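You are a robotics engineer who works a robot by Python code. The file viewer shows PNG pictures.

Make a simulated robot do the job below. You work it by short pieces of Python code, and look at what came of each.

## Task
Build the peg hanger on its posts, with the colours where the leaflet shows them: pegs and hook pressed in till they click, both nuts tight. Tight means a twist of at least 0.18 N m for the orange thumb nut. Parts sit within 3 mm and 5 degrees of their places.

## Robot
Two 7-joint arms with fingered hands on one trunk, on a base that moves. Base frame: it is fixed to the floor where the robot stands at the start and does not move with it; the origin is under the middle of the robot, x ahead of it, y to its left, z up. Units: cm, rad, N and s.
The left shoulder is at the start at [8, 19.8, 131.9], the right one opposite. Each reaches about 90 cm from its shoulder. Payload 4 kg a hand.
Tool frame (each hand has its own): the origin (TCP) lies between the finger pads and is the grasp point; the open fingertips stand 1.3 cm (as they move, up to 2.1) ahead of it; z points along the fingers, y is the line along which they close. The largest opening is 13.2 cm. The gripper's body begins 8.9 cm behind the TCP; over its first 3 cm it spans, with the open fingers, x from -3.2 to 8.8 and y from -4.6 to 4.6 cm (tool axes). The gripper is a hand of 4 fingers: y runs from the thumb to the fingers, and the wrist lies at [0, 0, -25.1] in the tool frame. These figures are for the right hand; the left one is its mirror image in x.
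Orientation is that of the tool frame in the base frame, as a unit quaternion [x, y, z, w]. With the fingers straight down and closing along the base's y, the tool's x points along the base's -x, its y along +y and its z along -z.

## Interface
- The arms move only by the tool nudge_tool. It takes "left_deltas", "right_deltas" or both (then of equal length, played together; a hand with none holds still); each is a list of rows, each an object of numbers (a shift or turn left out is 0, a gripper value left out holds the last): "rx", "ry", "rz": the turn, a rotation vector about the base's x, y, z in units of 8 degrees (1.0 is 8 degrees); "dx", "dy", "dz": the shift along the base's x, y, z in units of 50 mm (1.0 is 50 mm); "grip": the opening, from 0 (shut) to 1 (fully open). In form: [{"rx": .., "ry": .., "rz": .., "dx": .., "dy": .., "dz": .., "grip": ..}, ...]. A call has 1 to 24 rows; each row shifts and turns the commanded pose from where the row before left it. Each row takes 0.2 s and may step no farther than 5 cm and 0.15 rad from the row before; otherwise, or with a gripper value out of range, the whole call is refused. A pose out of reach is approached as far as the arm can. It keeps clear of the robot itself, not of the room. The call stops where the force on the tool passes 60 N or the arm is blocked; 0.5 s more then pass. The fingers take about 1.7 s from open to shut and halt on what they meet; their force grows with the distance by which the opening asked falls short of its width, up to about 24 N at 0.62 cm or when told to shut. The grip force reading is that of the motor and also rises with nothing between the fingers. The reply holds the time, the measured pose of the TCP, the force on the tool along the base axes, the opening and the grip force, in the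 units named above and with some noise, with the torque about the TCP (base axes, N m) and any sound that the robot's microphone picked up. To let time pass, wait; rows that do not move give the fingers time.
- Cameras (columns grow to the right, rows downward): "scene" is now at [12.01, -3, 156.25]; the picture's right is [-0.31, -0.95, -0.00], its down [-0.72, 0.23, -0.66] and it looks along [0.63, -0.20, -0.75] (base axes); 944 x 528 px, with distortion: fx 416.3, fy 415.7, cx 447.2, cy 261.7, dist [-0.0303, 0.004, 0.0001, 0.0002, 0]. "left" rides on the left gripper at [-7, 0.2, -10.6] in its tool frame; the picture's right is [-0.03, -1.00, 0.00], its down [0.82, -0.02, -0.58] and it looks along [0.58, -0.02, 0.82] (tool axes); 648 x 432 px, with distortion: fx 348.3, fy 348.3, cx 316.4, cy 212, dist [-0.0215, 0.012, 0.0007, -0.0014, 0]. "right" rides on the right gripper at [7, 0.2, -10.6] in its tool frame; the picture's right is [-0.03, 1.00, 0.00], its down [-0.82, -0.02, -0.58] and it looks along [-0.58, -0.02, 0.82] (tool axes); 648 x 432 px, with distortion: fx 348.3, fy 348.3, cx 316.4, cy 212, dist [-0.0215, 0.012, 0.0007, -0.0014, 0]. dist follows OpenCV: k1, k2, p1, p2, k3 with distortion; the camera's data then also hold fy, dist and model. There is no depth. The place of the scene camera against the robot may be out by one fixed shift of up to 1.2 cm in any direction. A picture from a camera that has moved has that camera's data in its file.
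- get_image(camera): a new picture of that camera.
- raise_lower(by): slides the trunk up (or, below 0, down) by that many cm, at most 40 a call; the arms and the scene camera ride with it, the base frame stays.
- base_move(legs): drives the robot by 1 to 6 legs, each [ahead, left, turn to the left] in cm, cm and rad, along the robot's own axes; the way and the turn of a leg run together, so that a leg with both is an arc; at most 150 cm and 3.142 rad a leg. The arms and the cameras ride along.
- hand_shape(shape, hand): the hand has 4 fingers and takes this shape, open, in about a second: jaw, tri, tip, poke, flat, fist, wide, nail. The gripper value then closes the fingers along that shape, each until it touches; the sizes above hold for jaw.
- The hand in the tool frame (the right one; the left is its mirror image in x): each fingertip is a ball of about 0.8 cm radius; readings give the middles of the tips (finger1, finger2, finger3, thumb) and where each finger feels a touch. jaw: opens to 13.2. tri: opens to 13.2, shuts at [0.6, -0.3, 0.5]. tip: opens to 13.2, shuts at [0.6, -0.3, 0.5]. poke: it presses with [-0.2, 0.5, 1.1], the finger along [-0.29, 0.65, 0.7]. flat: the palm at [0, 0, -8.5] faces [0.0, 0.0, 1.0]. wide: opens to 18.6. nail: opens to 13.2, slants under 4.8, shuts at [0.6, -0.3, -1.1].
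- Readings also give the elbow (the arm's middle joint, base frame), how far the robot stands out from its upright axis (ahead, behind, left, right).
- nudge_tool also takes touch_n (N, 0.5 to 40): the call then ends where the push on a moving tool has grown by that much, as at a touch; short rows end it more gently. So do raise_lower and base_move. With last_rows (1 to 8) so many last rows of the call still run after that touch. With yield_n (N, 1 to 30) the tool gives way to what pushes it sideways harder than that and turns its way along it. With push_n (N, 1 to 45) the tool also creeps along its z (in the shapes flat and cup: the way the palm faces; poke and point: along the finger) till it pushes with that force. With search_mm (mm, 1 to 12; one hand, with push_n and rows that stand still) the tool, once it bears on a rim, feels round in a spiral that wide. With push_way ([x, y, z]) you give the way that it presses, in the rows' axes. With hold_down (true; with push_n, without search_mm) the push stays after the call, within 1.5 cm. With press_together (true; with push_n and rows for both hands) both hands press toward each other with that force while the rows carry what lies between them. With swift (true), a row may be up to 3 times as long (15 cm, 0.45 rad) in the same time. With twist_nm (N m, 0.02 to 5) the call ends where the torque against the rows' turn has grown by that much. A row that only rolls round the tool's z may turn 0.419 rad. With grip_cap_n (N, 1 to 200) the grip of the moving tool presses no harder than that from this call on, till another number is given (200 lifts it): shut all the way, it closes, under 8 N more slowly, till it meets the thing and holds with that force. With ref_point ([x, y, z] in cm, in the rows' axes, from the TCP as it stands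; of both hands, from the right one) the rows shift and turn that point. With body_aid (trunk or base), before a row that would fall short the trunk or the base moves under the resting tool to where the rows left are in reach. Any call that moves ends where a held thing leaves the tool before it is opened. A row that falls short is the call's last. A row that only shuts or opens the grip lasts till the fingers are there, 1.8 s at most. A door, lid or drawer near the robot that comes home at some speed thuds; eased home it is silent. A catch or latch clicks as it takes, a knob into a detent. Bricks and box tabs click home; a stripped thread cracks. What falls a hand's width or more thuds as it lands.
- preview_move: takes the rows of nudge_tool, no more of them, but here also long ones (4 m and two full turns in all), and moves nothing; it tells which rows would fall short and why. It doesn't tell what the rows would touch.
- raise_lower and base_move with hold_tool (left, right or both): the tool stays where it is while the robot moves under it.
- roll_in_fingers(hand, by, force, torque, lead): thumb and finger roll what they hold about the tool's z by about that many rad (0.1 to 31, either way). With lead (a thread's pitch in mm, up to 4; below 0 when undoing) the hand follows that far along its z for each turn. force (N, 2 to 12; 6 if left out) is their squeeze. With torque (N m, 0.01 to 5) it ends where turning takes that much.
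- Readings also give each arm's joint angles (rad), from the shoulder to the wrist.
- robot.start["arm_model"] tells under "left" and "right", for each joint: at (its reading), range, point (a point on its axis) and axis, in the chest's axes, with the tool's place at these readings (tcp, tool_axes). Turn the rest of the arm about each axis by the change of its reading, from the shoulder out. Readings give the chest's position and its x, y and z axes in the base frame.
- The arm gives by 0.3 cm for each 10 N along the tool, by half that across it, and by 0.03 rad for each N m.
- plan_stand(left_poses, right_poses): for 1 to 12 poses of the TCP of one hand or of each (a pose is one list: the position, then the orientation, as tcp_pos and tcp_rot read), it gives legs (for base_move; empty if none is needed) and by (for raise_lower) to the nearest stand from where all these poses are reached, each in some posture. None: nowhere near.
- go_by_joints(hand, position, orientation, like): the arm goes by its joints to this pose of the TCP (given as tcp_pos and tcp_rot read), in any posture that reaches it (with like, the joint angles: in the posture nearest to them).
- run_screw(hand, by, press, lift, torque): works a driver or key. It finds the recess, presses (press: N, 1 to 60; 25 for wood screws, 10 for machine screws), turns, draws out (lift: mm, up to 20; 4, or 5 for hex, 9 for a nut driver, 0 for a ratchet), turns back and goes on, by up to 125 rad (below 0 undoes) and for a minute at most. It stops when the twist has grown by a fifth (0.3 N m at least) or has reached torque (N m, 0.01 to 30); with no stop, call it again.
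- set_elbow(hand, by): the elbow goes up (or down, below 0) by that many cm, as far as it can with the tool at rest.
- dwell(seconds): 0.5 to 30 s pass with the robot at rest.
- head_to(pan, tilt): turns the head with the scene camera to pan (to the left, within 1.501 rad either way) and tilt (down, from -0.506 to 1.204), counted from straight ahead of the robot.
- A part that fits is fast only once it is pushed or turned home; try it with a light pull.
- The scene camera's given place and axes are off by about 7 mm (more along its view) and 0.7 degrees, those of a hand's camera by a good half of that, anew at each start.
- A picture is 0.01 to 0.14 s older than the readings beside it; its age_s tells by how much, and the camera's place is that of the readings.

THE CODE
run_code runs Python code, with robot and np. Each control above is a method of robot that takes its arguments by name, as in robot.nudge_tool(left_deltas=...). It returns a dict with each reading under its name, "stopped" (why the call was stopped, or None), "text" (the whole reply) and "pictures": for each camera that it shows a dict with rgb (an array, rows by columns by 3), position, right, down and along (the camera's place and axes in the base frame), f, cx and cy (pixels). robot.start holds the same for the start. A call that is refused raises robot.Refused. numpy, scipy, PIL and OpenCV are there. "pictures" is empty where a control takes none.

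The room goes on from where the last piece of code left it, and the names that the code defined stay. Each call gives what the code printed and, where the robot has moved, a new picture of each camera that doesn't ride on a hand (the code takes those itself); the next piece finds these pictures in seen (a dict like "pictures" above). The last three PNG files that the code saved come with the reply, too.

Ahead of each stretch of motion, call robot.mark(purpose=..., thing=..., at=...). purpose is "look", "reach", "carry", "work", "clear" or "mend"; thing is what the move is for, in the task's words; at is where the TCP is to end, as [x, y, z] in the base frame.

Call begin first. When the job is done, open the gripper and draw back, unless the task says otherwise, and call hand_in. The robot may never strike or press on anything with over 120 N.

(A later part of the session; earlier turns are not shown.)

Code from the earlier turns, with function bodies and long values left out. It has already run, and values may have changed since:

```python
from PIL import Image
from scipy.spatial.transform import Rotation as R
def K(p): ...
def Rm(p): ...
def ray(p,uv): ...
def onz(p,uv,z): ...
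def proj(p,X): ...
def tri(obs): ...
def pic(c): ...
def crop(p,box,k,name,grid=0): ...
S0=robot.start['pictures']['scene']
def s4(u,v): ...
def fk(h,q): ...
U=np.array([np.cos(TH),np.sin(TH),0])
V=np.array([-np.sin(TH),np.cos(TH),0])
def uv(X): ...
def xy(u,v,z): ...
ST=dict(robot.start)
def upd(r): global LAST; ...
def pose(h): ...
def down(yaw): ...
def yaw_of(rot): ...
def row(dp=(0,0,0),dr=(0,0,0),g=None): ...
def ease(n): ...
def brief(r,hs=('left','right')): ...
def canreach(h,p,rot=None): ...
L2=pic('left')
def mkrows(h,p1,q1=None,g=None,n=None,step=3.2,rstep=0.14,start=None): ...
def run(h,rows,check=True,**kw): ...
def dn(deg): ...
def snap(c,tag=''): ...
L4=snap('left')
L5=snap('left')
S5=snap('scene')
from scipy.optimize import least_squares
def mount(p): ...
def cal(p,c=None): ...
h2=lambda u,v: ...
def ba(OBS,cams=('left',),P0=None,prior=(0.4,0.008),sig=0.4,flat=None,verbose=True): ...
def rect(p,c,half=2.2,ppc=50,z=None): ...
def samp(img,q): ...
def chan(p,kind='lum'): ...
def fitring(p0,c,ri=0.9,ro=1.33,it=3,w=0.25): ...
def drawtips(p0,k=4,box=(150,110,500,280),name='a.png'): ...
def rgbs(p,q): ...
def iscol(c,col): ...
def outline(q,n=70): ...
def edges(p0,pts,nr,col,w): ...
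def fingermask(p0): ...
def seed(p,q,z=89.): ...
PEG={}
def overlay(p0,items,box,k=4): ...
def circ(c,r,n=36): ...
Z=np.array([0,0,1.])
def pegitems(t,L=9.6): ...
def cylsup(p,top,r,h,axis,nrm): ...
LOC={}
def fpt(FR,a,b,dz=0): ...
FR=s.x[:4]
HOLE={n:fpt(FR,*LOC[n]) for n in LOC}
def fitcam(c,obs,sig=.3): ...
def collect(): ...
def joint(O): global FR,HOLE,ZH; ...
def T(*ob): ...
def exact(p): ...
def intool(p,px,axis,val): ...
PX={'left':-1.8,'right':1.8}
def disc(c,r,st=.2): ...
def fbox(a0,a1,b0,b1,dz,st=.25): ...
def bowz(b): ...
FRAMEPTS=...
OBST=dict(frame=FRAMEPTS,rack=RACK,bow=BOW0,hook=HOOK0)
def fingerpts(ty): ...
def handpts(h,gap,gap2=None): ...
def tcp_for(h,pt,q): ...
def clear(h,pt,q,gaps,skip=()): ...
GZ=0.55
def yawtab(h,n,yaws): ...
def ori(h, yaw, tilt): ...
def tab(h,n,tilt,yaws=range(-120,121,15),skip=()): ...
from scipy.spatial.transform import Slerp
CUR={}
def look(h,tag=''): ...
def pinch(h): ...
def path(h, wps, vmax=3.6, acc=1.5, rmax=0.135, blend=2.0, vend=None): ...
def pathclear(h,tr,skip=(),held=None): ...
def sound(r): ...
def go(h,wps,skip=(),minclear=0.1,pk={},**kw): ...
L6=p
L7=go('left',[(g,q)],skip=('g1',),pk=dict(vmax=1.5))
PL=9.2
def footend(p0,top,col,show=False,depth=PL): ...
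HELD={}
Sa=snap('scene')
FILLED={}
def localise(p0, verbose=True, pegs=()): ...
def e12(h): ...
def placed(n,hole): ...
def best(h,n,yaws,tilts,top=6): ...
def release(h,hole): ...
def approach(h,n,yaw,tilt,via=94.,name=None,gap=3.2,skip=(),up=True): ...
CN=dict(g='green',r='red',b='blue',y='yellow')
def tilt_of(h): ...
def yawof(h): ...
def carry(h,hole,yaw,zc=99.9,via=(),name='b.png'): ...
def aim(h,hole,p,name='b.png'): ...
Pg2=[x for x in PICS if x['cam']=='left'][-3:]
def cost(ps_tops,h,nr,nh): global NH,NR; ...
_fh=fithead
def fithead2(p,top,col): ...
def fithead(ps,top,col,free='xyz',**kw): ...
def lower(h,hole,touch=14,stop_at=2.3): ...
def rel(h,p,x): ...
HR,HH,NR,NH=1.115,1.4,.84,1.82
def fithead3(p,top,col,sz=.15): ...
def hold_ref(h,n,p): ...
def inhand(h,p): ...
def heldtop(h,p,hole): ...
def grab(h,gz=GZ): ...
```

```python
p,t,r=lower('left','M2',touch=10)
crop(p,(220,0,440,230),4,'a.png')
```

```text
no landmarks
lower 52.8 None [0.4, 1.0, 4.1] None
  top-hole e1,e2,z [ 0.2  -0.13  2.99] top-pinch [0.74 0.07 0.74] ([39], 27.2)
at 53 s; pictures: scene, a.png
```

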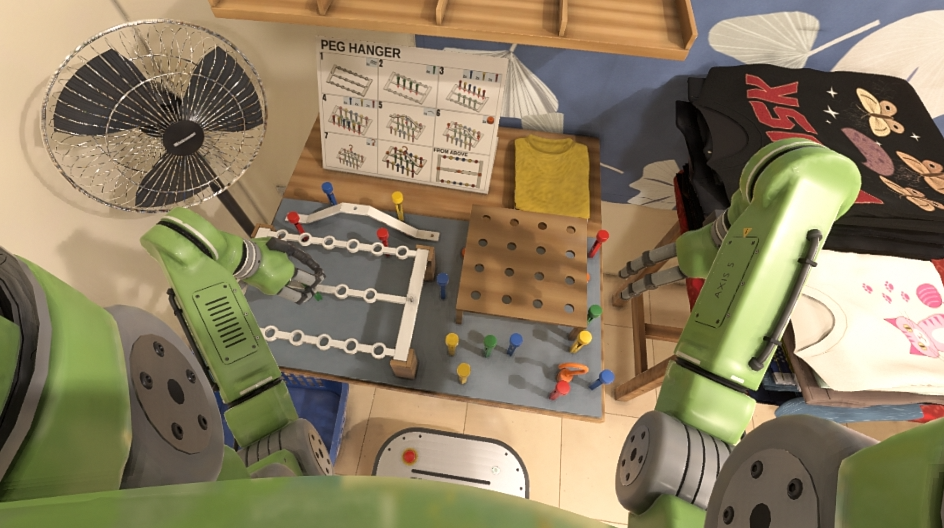

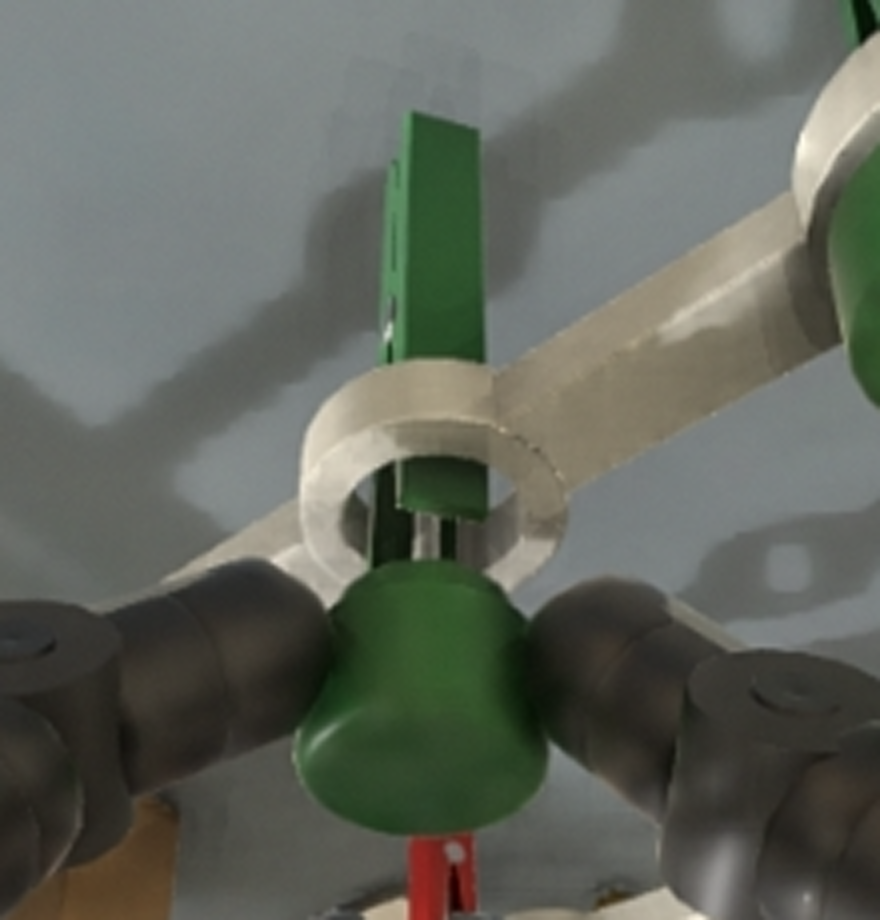

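```python
robot.mark(purpose='mend',thing='green peg',at=list(CUR['left'][0]))
d=t-.5*Z-pinch('left');print(uv(d))
r=run('left',[row(g=3.0/13.2),row(d*.5+.08*Z),row(d*.5),row()],check=False);p=look('left')
x,info=fithead3(p,t,'g',.15);print(rel('left',p,x),uv(x-HOLE['M2']),info,ST['left_force'])
crop(p,(220,0,440,230),4,'a.png')
```

```text
[ 0.59 -0.44  0.24]
[-0.19  0.06  0.63] [ 0.09 -0.13  2.94] ([68], 47.7) [0.1, -0.1, -0.7]
at 55 s; pictures: scene, a.png
```

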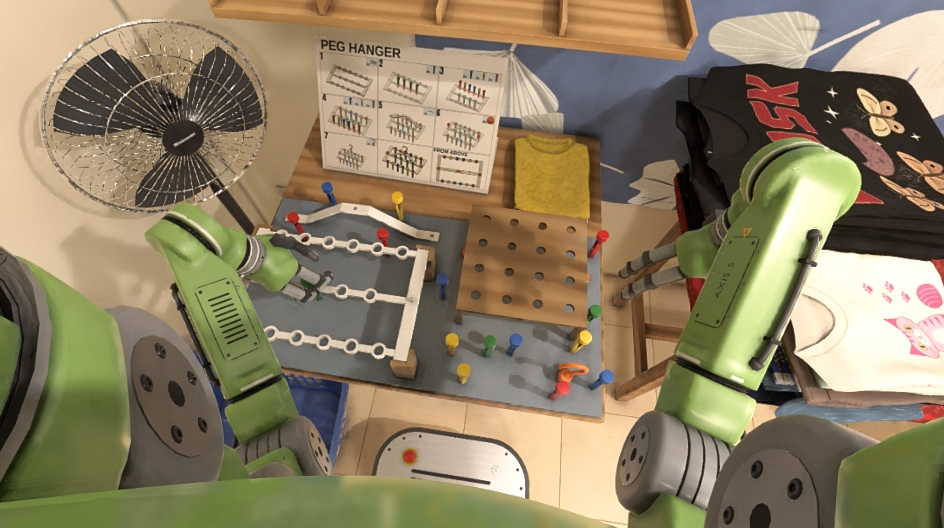

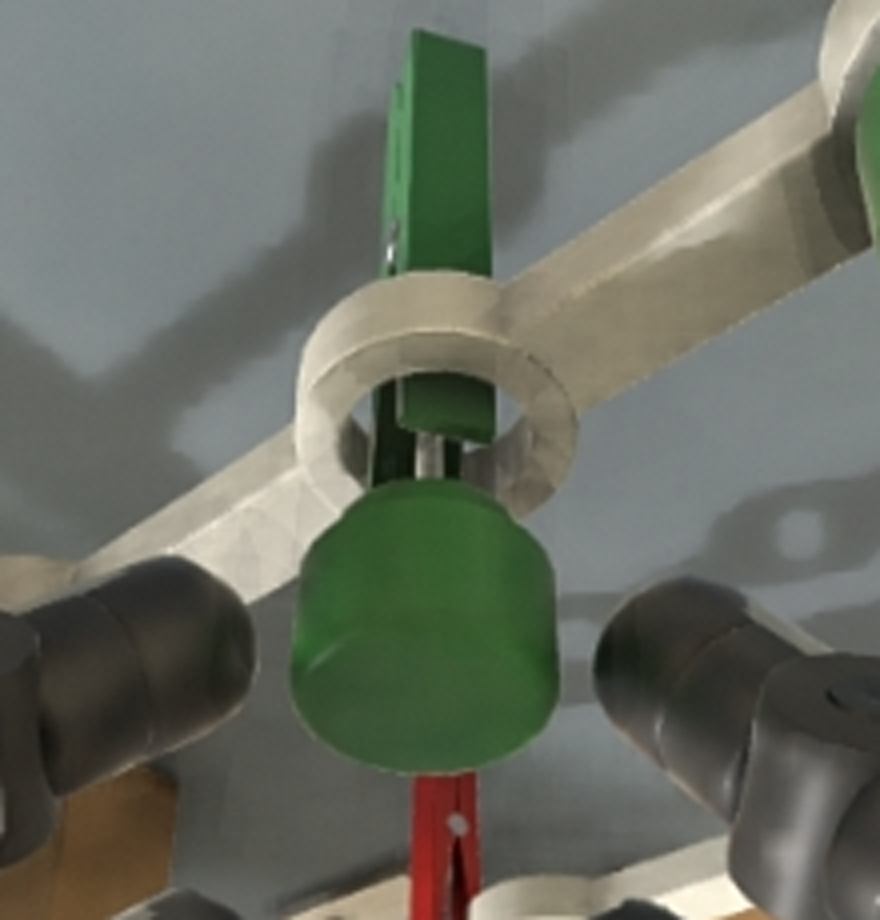

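```python
e1,e2=e12('left')
robot.mark(purpose='work',thing='green peg',at=list(CUR['left'][0]-1.5*Z))
r=run('left',[row(-.12*e1+.1*Z),row(g=0)],check=False);print(ST['left_finger_gap'],ST['left_grasp_force'],r.get('left_touch'))
HELD['left']['top']=CUR['left'][1].inv().apply(pinch('left')+.52*Z-CUR['left'][0])
r=run('left',[row(-.4*Z)]*6,check=False,touch_n=16);print(r['stopped'],r.get('heard'),ST['left_force'],ST['left_grasp_force'],[k for k in r.keys()])
p=look('left');localise(p);CUR['left']=p['tcp'];t=heldtop('left',p,'M2')
crop(p,(220,0,440,230),4,'a.png')
```

```text
1.44 0.1 [[-1.88, 1.09, 0.59], None, None, [-2.09, -1.09, 0.48]]
None None [0.2, -1.3, 12.4] 24.1 ['stopped', 'text', 'clock', 'left_tcp_pos', 'left_tcp_rot', 'left_force', 'left_ft_torque', 'left_finger_gap', 'left_grasp_force', 'left_shape', 'left_fingertips', 'left_touch', 'left_joint angles', 'left_elbow', 'right_tcp_pos', 'right_tcp_rot', 'right_force', 'right_ft_torque', 'right_finger_gap', 'right_grasp_force', 'right_shape', 'right_fingertips', 'right_joint angles', 'right_elbow', "left joints allow a turn about the tool's z of", 'trunk travel left (down, up)', 'robot x, y, heading', 'stands out', 'chest position', 'chest axes', 'head pan, tilt', 'pictures']
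  no landmarks
  top-hole e1,e2,z [0.6  0.05 1.06] top-pinch [0.35 0.09 0.51] ([37], 19.6)
at 58 s; pictures: scene, a.png
```

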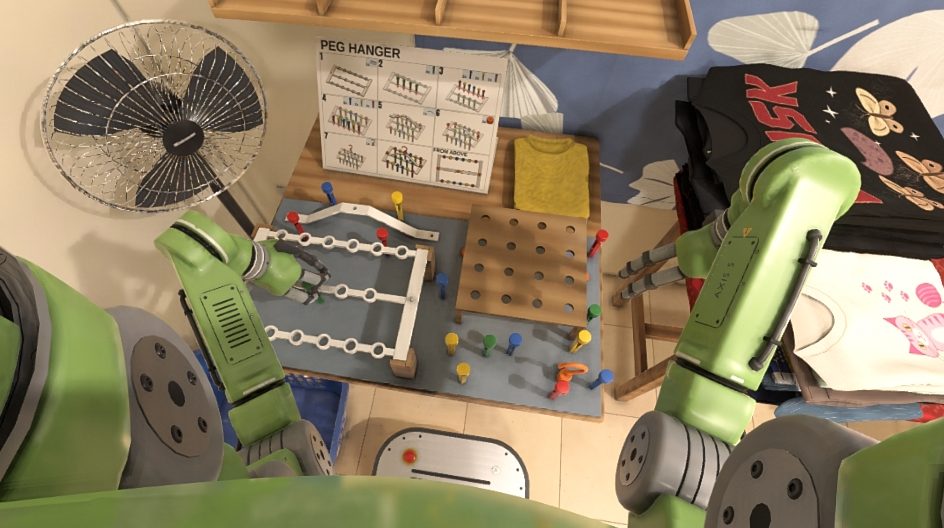

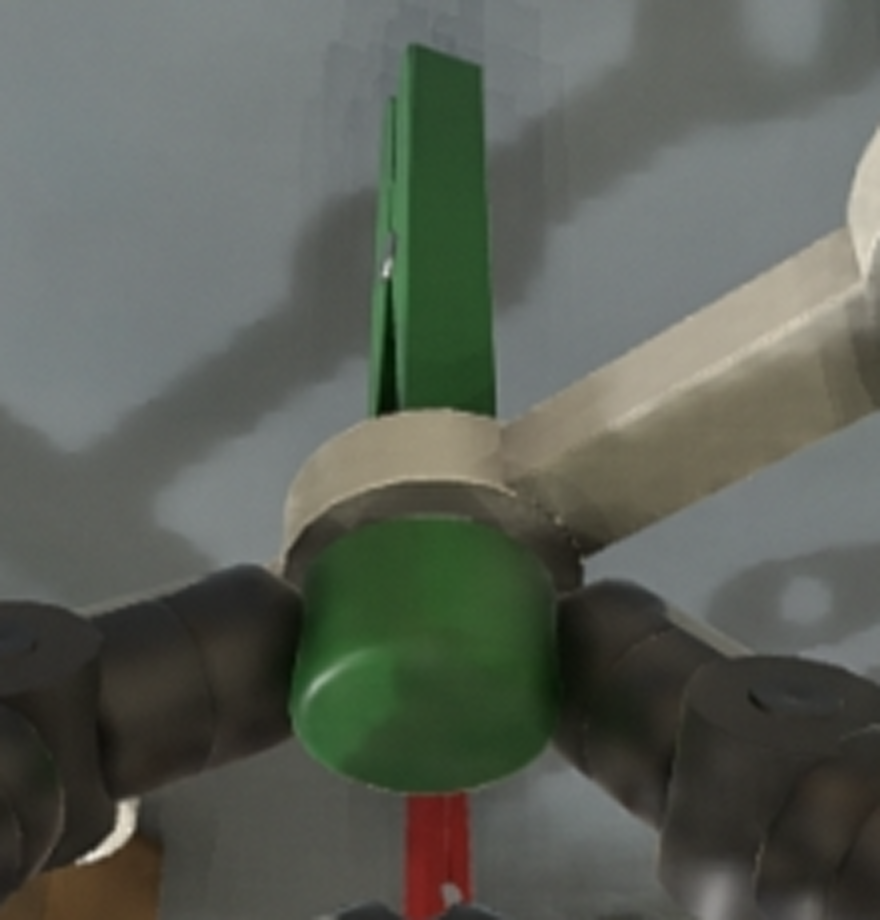

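```python
print(r['text']);print(uv(pinch('left')));crop(p,(280,95,380,205),10,'a.png')
```

```text
clock: 58.4
left_tcp_pos: [88.09, 8.44, 90.43]
left_tcp_rot: [0.845, -0.49, 0.187, 0.108]
left_force: [0.2, -1.3, 12.4]
left_ft_torque: [0.11, 0.16, -0.02]
left_finger_gap: 1.35
left_grasp_force: 24.1
left_shape: tri
left_fingertips: [[-1.78, 1.6, 0.39], [1.77, 0.42, 0.41], [1.8, -0.49, 0.36], [-1.68, -1.66, 0.44]]
left_touch: [[-1.96, 1.09, 0.58], -, -, [-1.71, -1.06, 0.43]]
left_joint angles: [0.628, -0.442, 0.606, 1.759, 2.761, 2.265, -0.478]
left_elbow: [54.16, 8.62, 105.87]
right_tcp_pos: [69.63, -48.35, 102.32]
right_tcp_rot: [0.16, 0.987, 0.001, -0.001]
right_force: [0.4, 0.9, 0.8]
right_ft_torque: [-0.01, -0.02, -0.03]
right_finger_gap: 13.18
right_grasp_force: 0.1
right_shape: jaw
right_fingertips: [[1.79, 7.44, 0.51], [-1.81, 7.4, 0.53], [-1.77, -7.39, 0.51], [1.78, -7.44, 0.47]]
right_joint angles: [0.314, -0.667, 1.557, 1.173, 1.829, 2.88, -0.058]
right_elbow: [46.72, -31.47, 116.2]
left joints allow a turn about the tool's z of: [2.443, -3.491]
trunk travel left (down, up): [-78.1, 5.9]
robot x, y, heading: [41.1, -7.23, -0.323]
stands out: [44.7, 27.5, 42.3, 38.5]
chest position: [41.51, -7.4, 137.19]
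chest axes: [[0.9491, -0.315, 0.0], [0.315, 0.9491, 0.0011], [-0.0004, -0.0011, 1.0]]
head pan, tilt: [0.15, 1.08]
[80.14 36.46 89.18]
at 58 s; pictures: a.png
```

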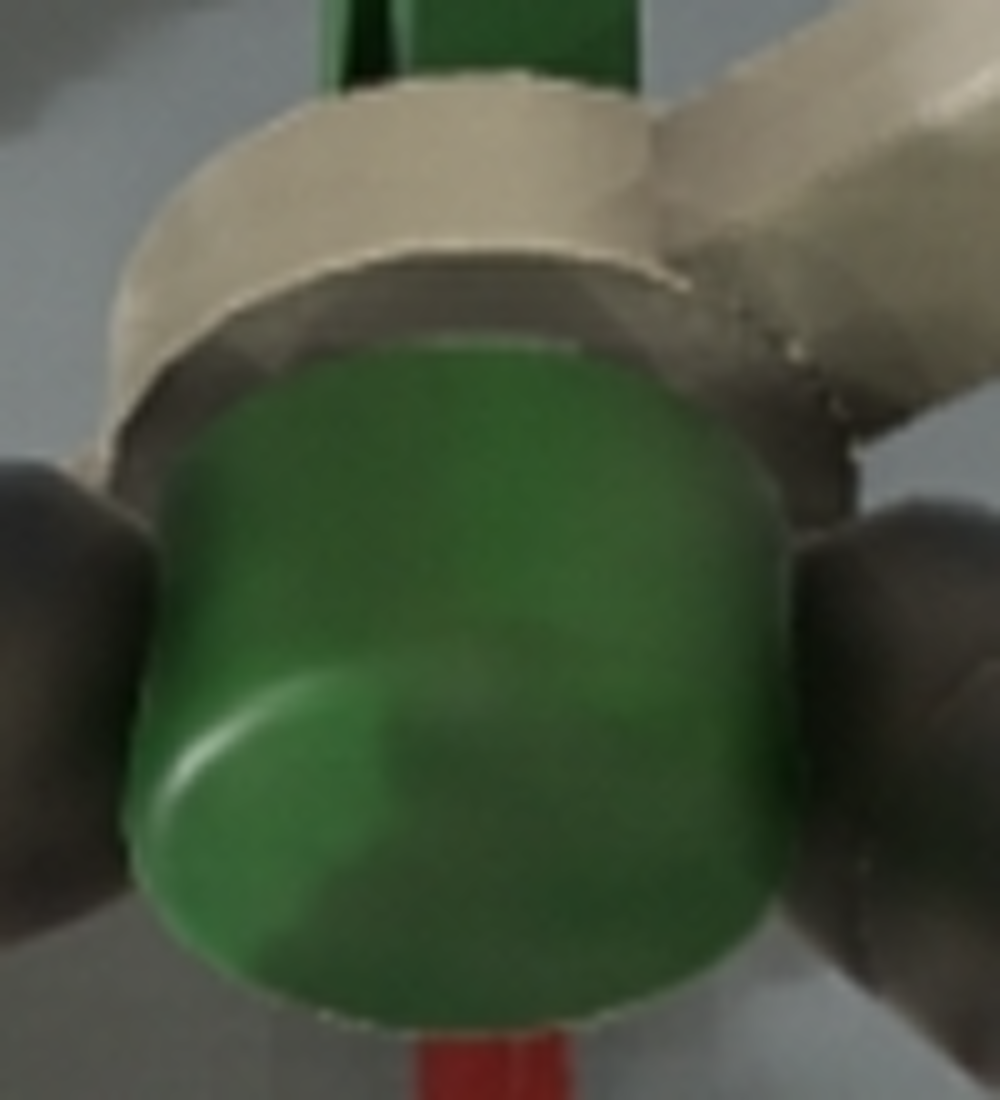

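```python
def press(h,hole,ztop,force=17):
    # from a pinch on the head: ease off, rise, shut the tips over the head and press it home
    c=HOLE[hole];p0=pinch(h);up=ztop+1.15-p0[2];dxy=np.r_[(c-p0)[:2],0]
    robot.mark(purpose='work',thing='peg',at=list(tcp_for(h,c+2.1*Z,CUR[h][1])))
    r=run(h,[row(g=2.9/13.2),row(up*.5*Z),row(up*.5*Z+dxy,g=2.4/13.2),row(g=0.01)],check=False)
    p=look(h);tips=np.array(ST[h+'_fingertips']);print(' over',uv(pinch(h)-c),'tips',tips[[0,3]].tolist(),ST[h+'_force'])
    D=pinch(h)[2]-(c[2]+1.4+.8)+1.1;n=int(np.ceil(D/.5))
    r=run(h,[row(-D/n*Z)]*n,check=False,touch_n=force);p=look(h)
    print(' press',r['clock'],'HEARD',r.get('heard'),'|',r['stopped'],ST[h+'_force'],uv(pinch(h)-c),np.array(ST[h+'_fingertips'])[[0,3]].tolist(),r.get(h+'_touch'))
    return p,r
p,r=press('left','M2',HOLE['M2'][2]+1.65)
crop(p,(220,0,440,230),4,'a.png')
```

```text
over [-0.21  0.08  2.32] tips [[-1.79, 1.17, 0.58], [-1.83, -0.94, 0.6]] [0.6, 0.7, 1.8]
 press 63.7 HEARD snap | stopped in row 3 (left hand): the force on the tool changed by as much as was asked; the commanded pose now lies on the row's line, as far along as the tool got [0.9, -0.1, 2.7] [-0.08  0.05  2.15] [[-1.79, 1.17, 0.58], [-1.83, -0.94, 0.6]] [[-2.05, 1.08, 1.52], None, None, [-2.04, -1.07, 1.39]]
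at 64 s; pictures: scene, a.png
```

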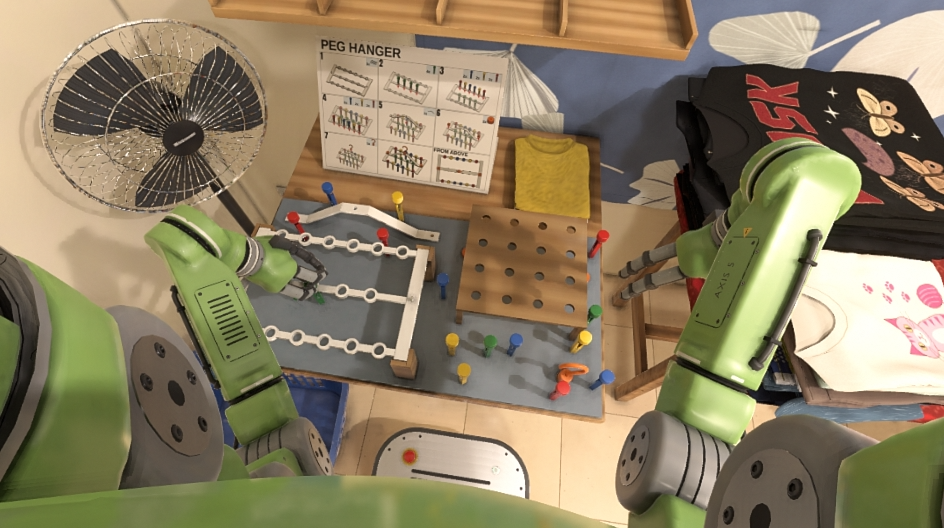

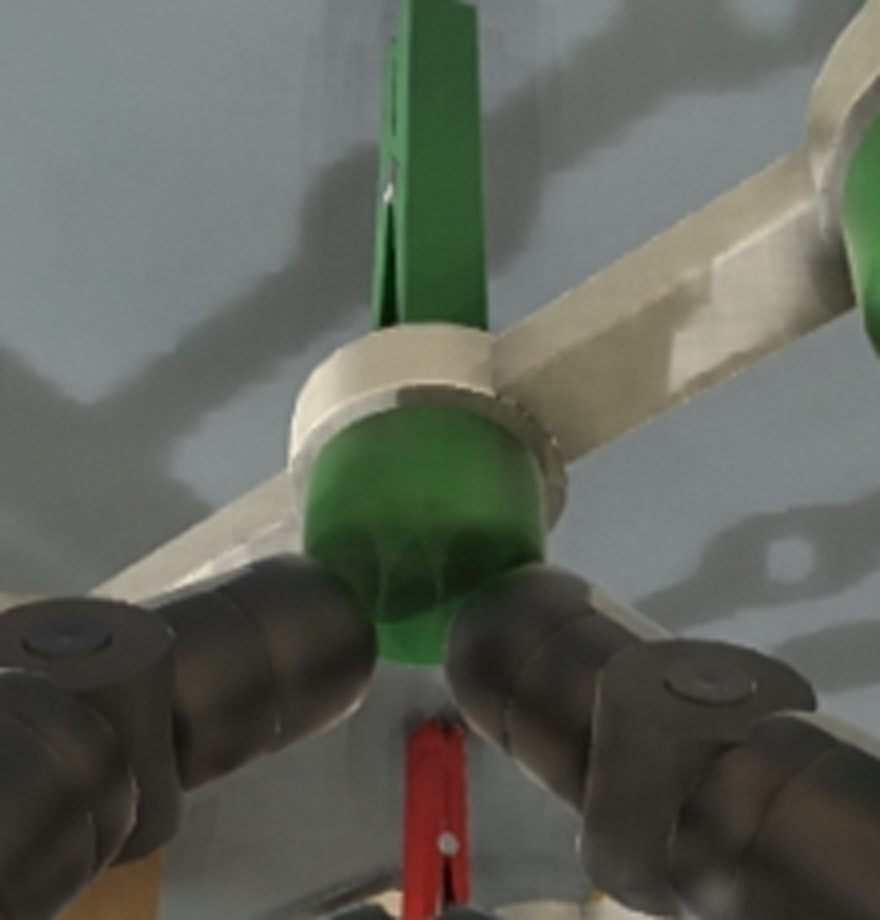

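```python
placed('g2','M2')
best('left','g3',range(-100,60,5),(15,20,25),8)
best('right','g3',range(-30,100,5),(15,20),4)
best('right','g4',range(-100,110,5),(0,10,15,20,25),10)
X,e=T((S0,(184,136)),(S5,(182,138)));print('fan hub',uv(X),e)
d=np.linalg.norm(X-cal(S5)['position']);print('radius about',d*95/416*.8)
```

```text
g3 left [((0.83, 'b3'), 55, 20), ((0.7, 'y2'), 55, 15), ((0.69, 'b3'), 55, 25), ((0.65, 'b3'), -15, 25), ((0.63, 'rack'), 50, 15), ((0.58, 'b3'), 50, 20), ((0.52, 'b3'), -10, 25), ((0.51, 'b3'), -15, 20)]
g3 right [((1.16, 'y2'), 75, 20), ((1.12, 'rack'), 80, 15), ((1.1, 'rack'), 80, 20), ((1.07, 'rack'), 85, 15)]
g4 right [((0.5, 'rack'), 90, 25), ((0.49, 'rack'), -90, 0), ((0.44, 'rack'), -90, 10), ((0.39, 'rack'), -90, 15), ((0.38, 'rack'), 85, 25), ((0.35, 'rack'), -95, 0), ((0.34, 'rack'), -90, 20), ((0.3, 'rack'), 95, 25), ((0.29, 'rack'), -95, 10), ((0.28, 'rack'), -90, 25)]
fan hub [103.22  66.74  99.89] [0.11, 0.11]
radius about 18.232124497548583
at 64 s; pictures: none, as the robot has not moved
```

```python
robot.mark(purpose='clear',thing='green peg',at=list(xy(86,53,96)))
p0=pinch('left')
Lp=go('left',[(np.r_[p0[:2],94.5],),(xy(85,53,96),ori('left',-20,15),3.2)],skip=('inM2',))
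robot.mark(purpose='reach',thing='green peg',at=list(PEG['g3']))
upd(robot.hand_shape(shape='tri',hand='right'));look('right')
q=ori('right',40,17)
R3=go('right',[(xy(76,-7,98),q,6.5)]);crop(R3,(0,0,648,432),2,'right.png');crop(Lp,(0,0,648,432),2,'left.png')
```

```text
go left 9 rows; clear (1.41, 'frame') t 66.4 stop None pinch [85.01 52.94 96.  ] err [ 0.01 -0.06 -0.  ] F [-0.5, 0.2, -0.7] gap 3.21 []
Traceback (most recent call last):
  File "code51", line 8, in <module>
    R3=go('right',[(xy(76,-7,98),q,6.5)]);crop(R3,(0,0,648,432),2,'right.png');crop(Lp,(0,0,648,432),2,'left.png')
  File "code26", line 43, in go
    r=run(h,[rows[i] for i in pa],**kw)
  File "code12", line 13, in run
    if 'would fall' in t: raise RuntimeError(t)
                          ^^^^^^^^^^^^^^^^^^^^^
RuntimeError: right hand would fall short: row 2, 3, 4, 5, 6, 7, 8 (row 2: the arm would meet the robot's body; short by 1.2 cm and 0.052 rad; another posture of the arm reaches the last pose; with body_aid the robot looks for a place from which the rows are in reach)
right fingertips at the last pose, as now bent (base frame): [[67.2, -23.4, 98.1], [70.4, -22.1, 99.1], [76.0, -35.9, 99.1], [72.8, -37.2, 98.1]]
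at 67 s; pictures: scene
```

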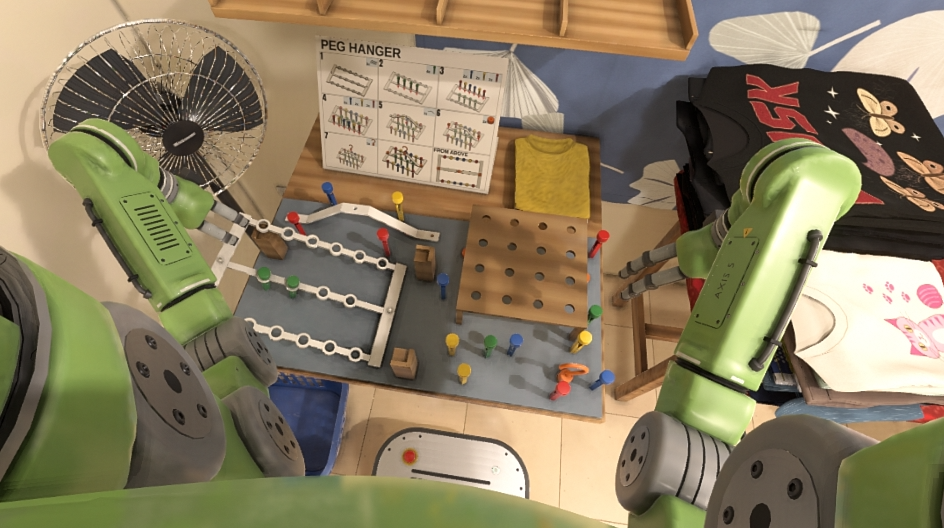

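```python
Sm=snap('scene');Lm=look('left');Rm_=look('right')
crop(Sm,(190,170,490,400),4.5,'a.png');crop(Lm,(0,0,648,432),2,'left.png');print(LAST['text'])
```

```text
clock: 67.3
left_tcp_pos: [98.43, 22.88, 96.6]
left_tcp_rot: [0.937, -0.324, 0.127, 0.043]
left_force: [-0.7, -0.4, 0.1]
left_ft_torque: [-0.01, -0.01, -0.01]
left_finger_gap: 3.21
left_grasp_force: 0.1
left_shape: tri
left_fingertips: [[-1.84, 2.43, 0.46], [1.7, 2.31, 0.5], [1.84, -2.38, 0.54], [-1.88, -2.38, 0.55]]
left_joint angles: [0.764, -0.023, 0.719, 1.368, 2.414, 2.498, -0.415]
left_elbow: [67.29, 14.54, 109.55]
right_tcp_pos: [69.91, -48.26, 102.25]
right_tcp_rot: [0.16, 0.987, 0.0, -0.001]
right_force: [-0.3, 0.4, -0.1]
right_ft_torque: [0.0, 0.02, 0.0]
right_finger_gap: 13.18
right_grasp_force: 0.1
right_shape: tri
right_fingertips: [[1.79, 7.44, 0.51], [-1.81, 7.4, 0.53], [-1.77, -7.39, 0.51], [1.78, -7.44, 0.47]]
right_joint angles: [0.316, -0.67, 1.559, 1.175, 1.829, 2.88, -0.058]
right_elbow: [46.72, -31.47, 116.2]
trunk travel left (down, up): [-78.1, 5.9]
robot x, y, heading: [41.1, -7.23, -0.323]
stands out: [48.6, 27.5, 54.0, 38.4]
chest position: [41.73, -7.15, 137.21]
chest axes: [[0.9491, -0.3149, -0.0015], [0.3149, 0.9491, -0.0005], [0.0016, 0.0, 1.0]]
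head pan, tilt: [0.15, 1.08]
at 67 s; pictures: a.png, left.png
```

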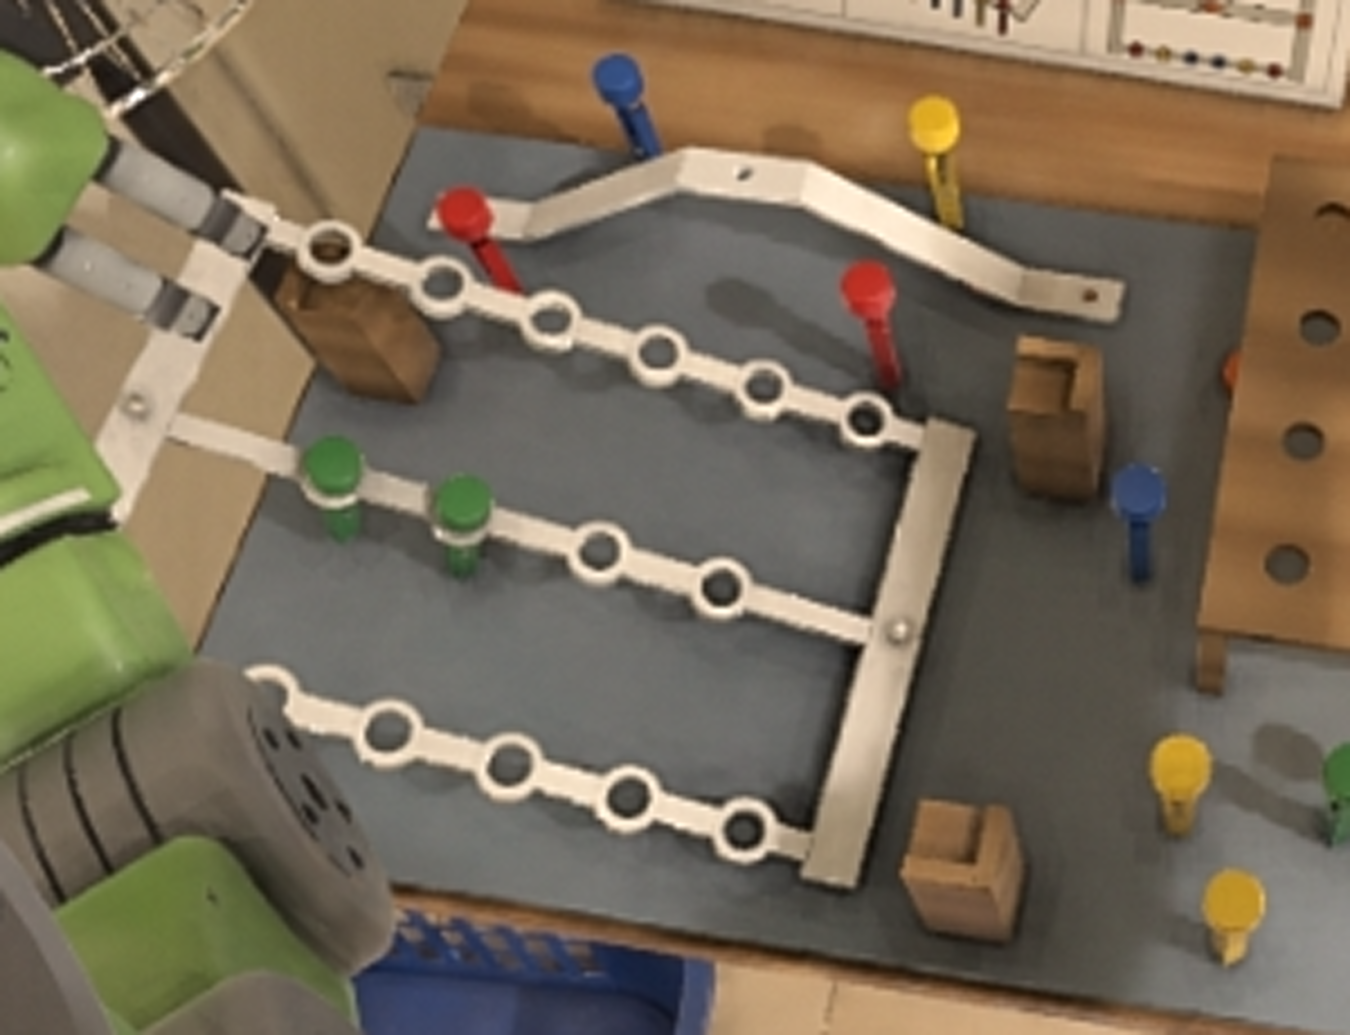

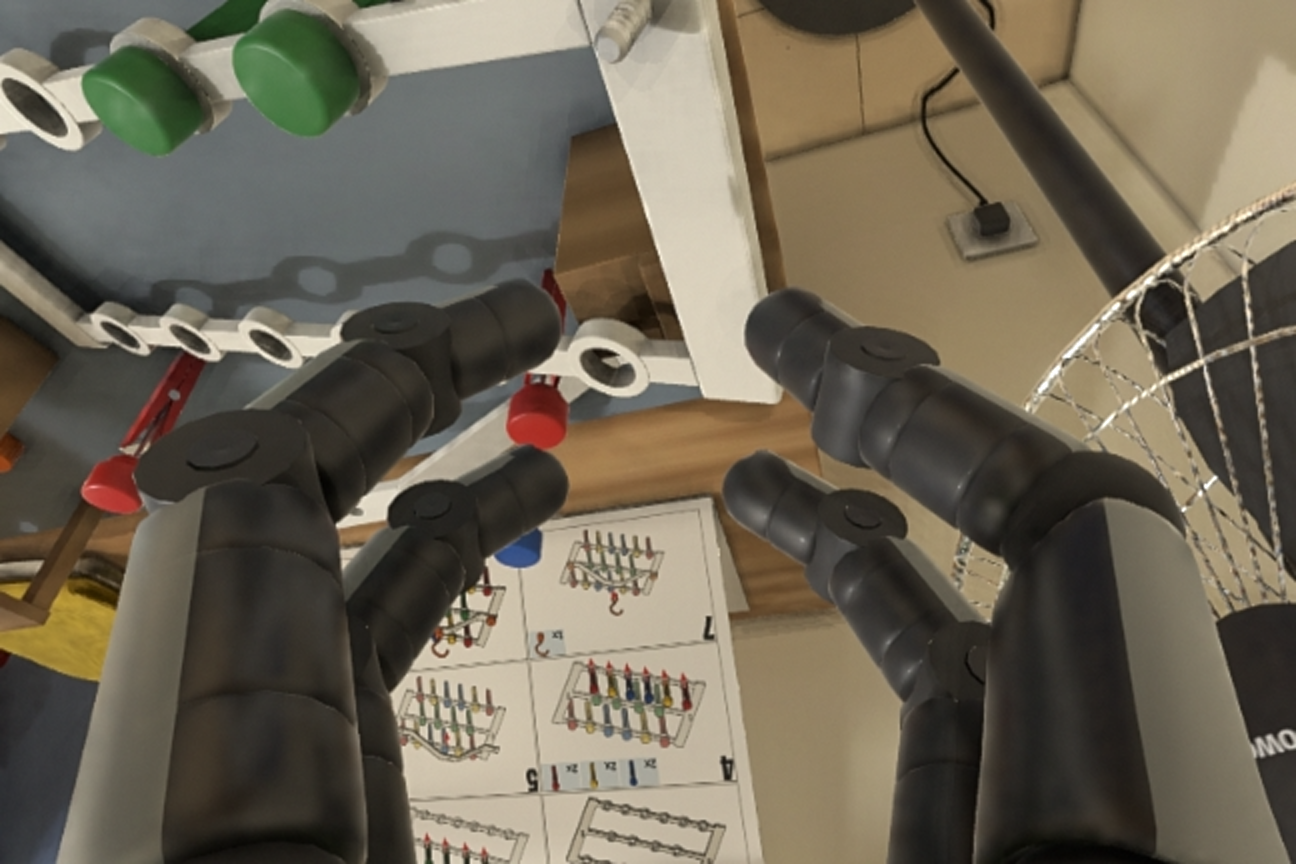

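```python
FR0=FR.copy()
B0=R.from_matrix(np.array([U,V,Z]).T)
def fpose0(FRx): return fpt(FRx,0,0),B0*R.from_euler('z',FRx[3])
def fitring3(p0,c,Rf,ri=.908,ro=1.345,ws=(.3,.15,.12)):
    p=cal(p0); g=chan(p0); c=np.array(c,float); ang=np.linspace(0,2*np.pi,72,endpoint=False);M=Rf.as_matrix()
    D2=np.c_[np.cos(ang),np.sin(ang)];D=D2@M[:,:2].T;H,W=g.shape
    for w in ws:
        pts=[];rr=[];ww=[];t=np.linspace(-w,w,41)
        for r0,sg in ((ri,1),(ro,-1)):
            q=proj(p,(c+(r0+t)[None,:,None]*D[:,None,:]).reshape(-1,3)).reshape(len(ang),-1,2);dI=sg*np.gradient(samp(g,q),axis=1)*(.25/w)
            for j in range(len(ang)):
                if q[j].min()<1 or q[j,:,0].max()>W-2 or q[j,:,1].max()>H-2 or (sg<0 and abs(np.sin(ang[j]))>0.8): continue
                m=dI[j].argmax()
                if m in(0,40) or dI[j,m]<0.8: continue
                pts.append((r0+t[m])*D2[j]);rr.append(0 if sg>0 else 1);ww.append(min(dI[j,m],4)/4)
        if len(pts)<20: return None,None
        pts=np.array(pts);rr=np.array(rr);ww=np.array(ww)
        s=least_squares(lambda x:np.r_[ww*(np.linalg.norm(pts-x[:2],axis=1)-np.where(rr==0,x[2],x[3])),0.5*(x[2]-ri),0.5*(x[3]-ro)],np.r_[0,0,ri,ro],loss='cauchy',f_scale=0.015)
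        c=c+M[:,:2]@s.x[:2]
    return c,(s.x[2],s.x[3],len(pts),np.median(np.abs(s.fun)))
def fsolve(ob,F):
    pics=[];[pics.append(o[0]) for o in ob if o[0]['cam']!='scene' and not any(o[0] is z for z in pics)]
    def f(x):
        Rf=R.from_rotvec(x[3:6])*F[1];r=[]
        for p,n,q,s in ob:
            sh=[x[6+3*i:9+3*i] for i,z in enumerate(pics) if z is p];X=F[0]+x[:3]+Rf.apply([*LOC[n],0])-(sh[0] if sh else 0)
            r.append((proj(cal(p),X)-q)/s)
        return np.r_[np.concatenate(r),x[6:]/.1]
    s=least_squares(f,np.zeros(6+3*len(pics)),loss='soft_l1',x_scale='jac');x=s.x;sd=np.sqrt(np.diag(np.linalg.pinv(s.jac.T@s.jac)))
    return (F[0]+x[:3],R.from_rotvec(x[3:6])*F[1]),np.sqrt(np.mean(s.fun[:2*len(ob)]**2)),sd
def fdesc(F): return 'centre %s roll(u),pitch(v),yaw %s'%(uv(F[0]),(B0.inv()*F[1]).as_euler('xyz',degrees=True))
def framepose(ps,F,its=2):
    for it in range(its):
        ob=[]
        for p in ps:
            for n in LOC:
                if n in FILLED: continue
                X=F[0]+F[1].apply([*LOC[n],0]);c=cal(p);q=proj(c,X);H,W=p['rgb'].shape[:2];sc=p['cam']=='scene'
                if (X-c['position'])@c['along']<3 or not(8<q[0]<W-8 and 5<q[1]<H-5) or (not sc and fingermask(p)[int(q[1]),int(q[0])]): continue
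                x,info=fitring3(p,X,F[1],ws=(.4,.25,.2) if sc else (.3,.15,.12))
                if x is not None and info[2]>(70 if sc else 55) and info[3]<(.025 if sc else .013) and abs(info[0]-.908)<(.09 if sc else .03) and abs(info[1]-1.345)<(.1 if sc else .035): ob.append((p,n,proj(c,x),.15 if sc else .25))
        F,e,sd=fsolve(ob,F)
    print(fdesc(F),'res',round(e,2),'sd',sd[:3],np.degrees(sd[3:6]),[o[0]['cam'][0]+o[1] for o in ob]);return F
s45=lambda u,v:(190+u/4.5-.4,170+v/4.5-.4)
ob=[(Sm,n,np.array(s45(*q)),.5) for n,q in dict(F5=(330,252),F4=(441,286),F3=(551,321),F2=(659,356),F1=(764,389),F0=(866,421),M1=(599,552),M0=(721,588),N3=(390,733),N2=(510,766),N1=(629,799),N0=(745,831)).items()]+[(Lm,n,h2(*q),1.5) for n,q in dict(F5=(607,366),F2=(268,338),F1=(188,334),F0=(118,330),M1=(36,103)).items()]
F0_=fpose0(FR0);F,e,sd=fsolve(ob,(F0_[0]-2*Z+3*V,B0*R.from_euler('x',.3)));print(fdesc(F),e)
F=framepose([Sm,Lm],F)
print('orig by scene only');_=framepose([Sa],F0_);print(fdesc(F0_))
for n,l in dict(M1=(0,-3,0),cornerNR=(-11.3,-17.7,-1),cornerFR=(11.3,-17.7,-1),cornerFL=(11.3,17.7,0),footM2=(0,3,-7.8),footM3=(0,8.5,-7.8)).items(): print(n,uv(F[0]+F[1].apply(l)))
def fitems(F): return [(F[0]+F[1].apply(np.c_[LOC[n][0]+.91*np.cos(a),LOC[n][1]+.91*np.sin(a),0*a]),(255,0,0)) for n in LOC for a in [np.linspace(0,6.28,20)]]
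Image.fromarray(overlay(Lm,fitems(F),(0,0,450,260),3)).save('a.png')
ims=[crop(L2,(310,0,400,70),7,None,10),crop(L2,(290,225,380,295),7,None,10),crop(L5,(385,50,475,120),7,None,10),crop(L4,(335,255,425,325),7,None,10)]
Image.fromarray(np.vstack([np.hstack(ims[:2]),np.hstack(ims[2:])])).save('b.png')
```

```text
centre [80.6  38.24 85.87] roll(u),pitch(v),yaw [19.08  0.47 -2.7 ] 0.5378978174008411
centre [80.67 38.26 85.93] roll(u),pitch(v),yaw [19.11  0.15 -2.82] res 0.38 sd [0.03 0.02 0.06] [0.13 0.12 0.06] ['sF0', 'sN0', 'sF1', 'sN1', 'sF2', 'sN2', 'sF3', 'sN3', 'sF4', 'sF5', 'sM0', 'sM1', 'lF2', 'lF5', 'lM1']
orig by scene only
centre [79.95 33.68 88.6 ] roll(u),pitch(v),yaw [ 0.13  0.07 -1.01] res 0.34 sd [0.04 0.02 0.08] [0.15 0.16 0.05] ['sF0', 'sN0', 'sF1', 'sN1', 'sF2', 'sN2', 'sF3', 'sN3', 'sF4', 'sN4', 'sF5', 'sM0', 'sM1']
centre [79.93 33.66 88.62] roll(u),pitch(v),yaw [ 0.  0. -1.]
M1 [80.53 35.43 84.95]
cornerNR [68.56 22.44 79.22]
cornerFR [91.13 21.33 79.16]
cornerFL [92.8  54.41 91.7 ]
footM2 [80.92 43.65 79.54]
footM3 [81.18 48.84 81.34]
at 67 s; pictures: a.png, b.png
```

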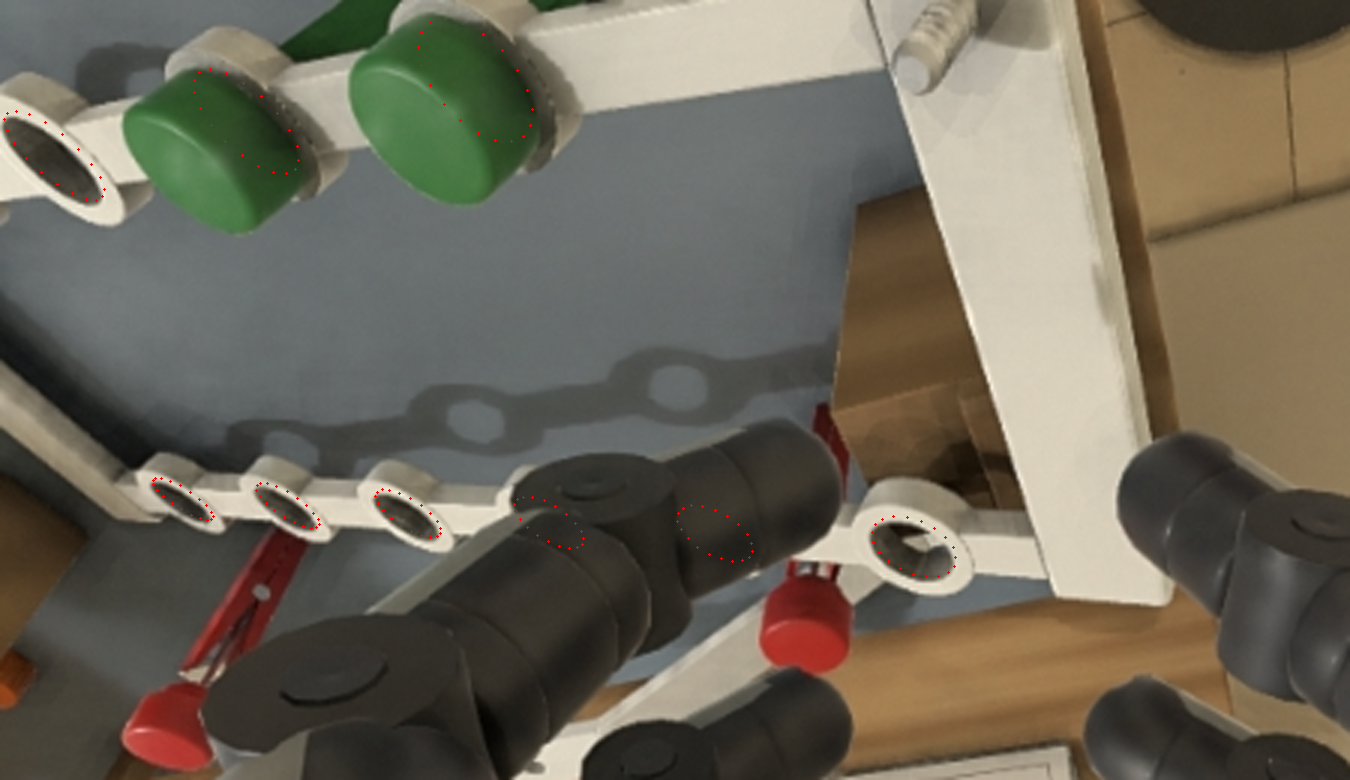

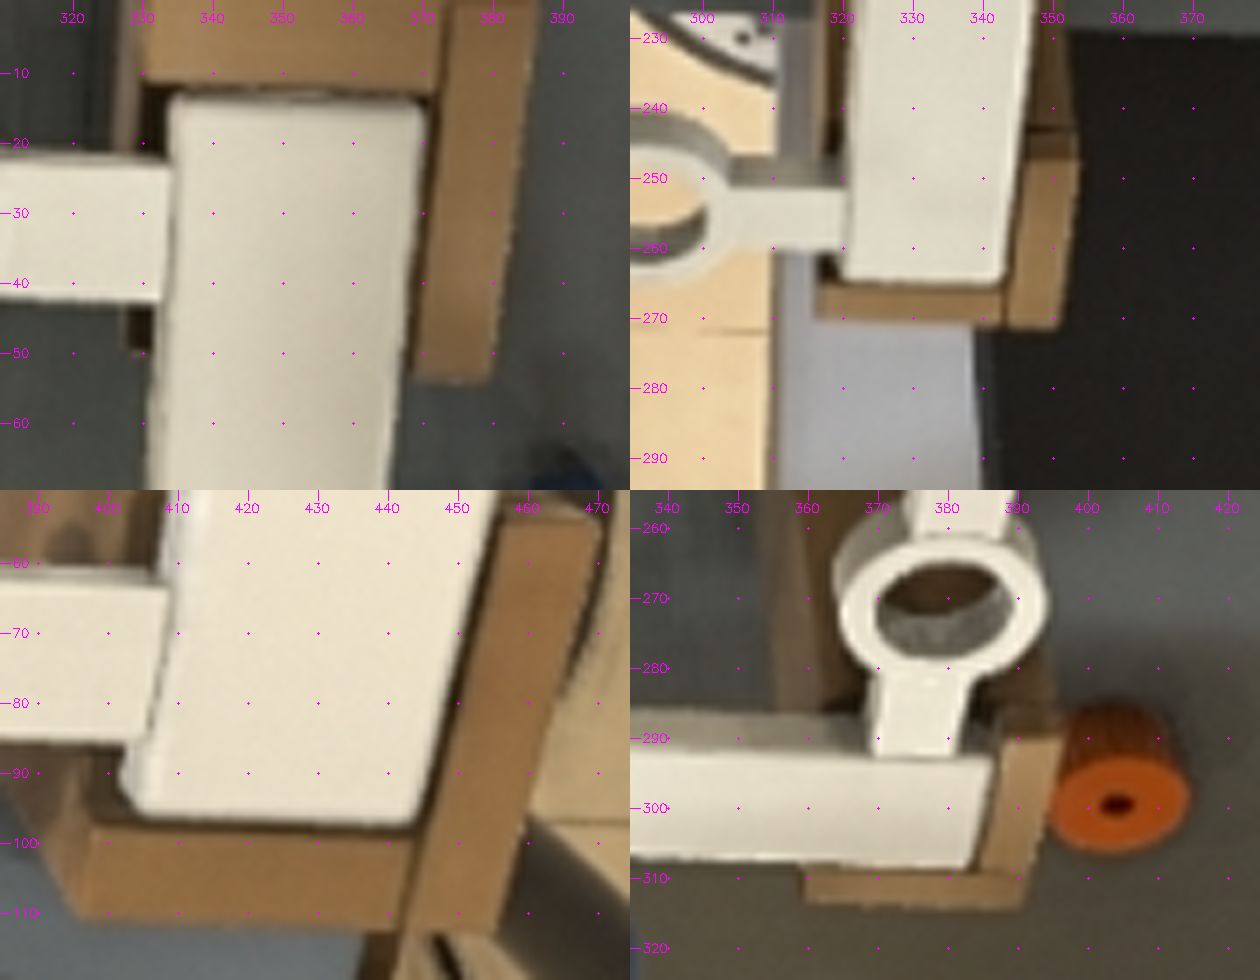

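```python
FRAMELOC=F0_[1].inv().apply(FRAMEPTS-F0_[0]);PEGLOC={k:F0_[1].inv().apply(OBST[k]-F0_[0]) for k in('inM2','inM3')}
OB_save=dict(OBST)
OBST['frame']=F[0]+F[1].apply(FRAMELOC)
for k in PEGLOC: OBST[k]=F[0]+F[1].apply(PEGLOC[k])
QF=R.from_matrix(np.array([[0,-1,0],[-1,0,0],[0,0,-1.]]).T)
qg=F[1]*QF;gp=F[0]+F[1].apply([0,-1.2,-.45]);nz=F[1].apply(Z)
robot.mark(purpose='mend',thing='frame',at=list(tcp_for('left',gp,qg)))
w=[(xy(81,41,95),Slerp([0,1],R.concatenate([CUR['left'][1],qg]))(.75),3.2),(gp+5.5*nz,qg),(gp+2.8*nz,)]
rows,tr=path('left',w+[(gp,)]);print(robot.preview_move(left_deltas=rows)['text'],pathclear('left',tr))
Lf=go('left',w)
Sf=snap('scene');F=framepose([Sf,Sm,Lf],F)
Image.fromarray(overlay(Lf,fitems(F),(0,0,648,432),2)).save('a.png')
```

```text
every row is in reach
left fingertips at the last pose, as now bent (base frame): [[85.9, 11.4, 85.1], [84.7, 8.2, 83.9], [89.1, 6.5, 83.9], [90.4, 9.6, 85.0]] (0.91, 'frame')
go left 13 rows; clear (2.07, 'frame') t 71.0 stop None pinch [80.35 36.42 87.74] err [-0.23  0.06 -0.02] F [0.3, 0.4, -0.5] gap 3.2 []
centre [80.7  38.28 85.87] roll(u),pitch(v),yaw [19.41  0.19 -2.71] res 0.57 sd [0.02 0.01 0.04] [0.09 0.08 0.03] ['sF0', 'sN0', 'sF1', 'sF4', 'sN4', 'sF5', 'sN5', 'sF0', 'sN0', 'sF1', 'sN1', 'sF2', 'sN2', 'sF3', 'sN3', 'sF4', 'sF5', 'sM0', 'sM1', 'lF2', 'lN2', 'lF3', 'lN3', 'lM0', 'lM1']
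at 71 s; pictures: scene, a.png
```

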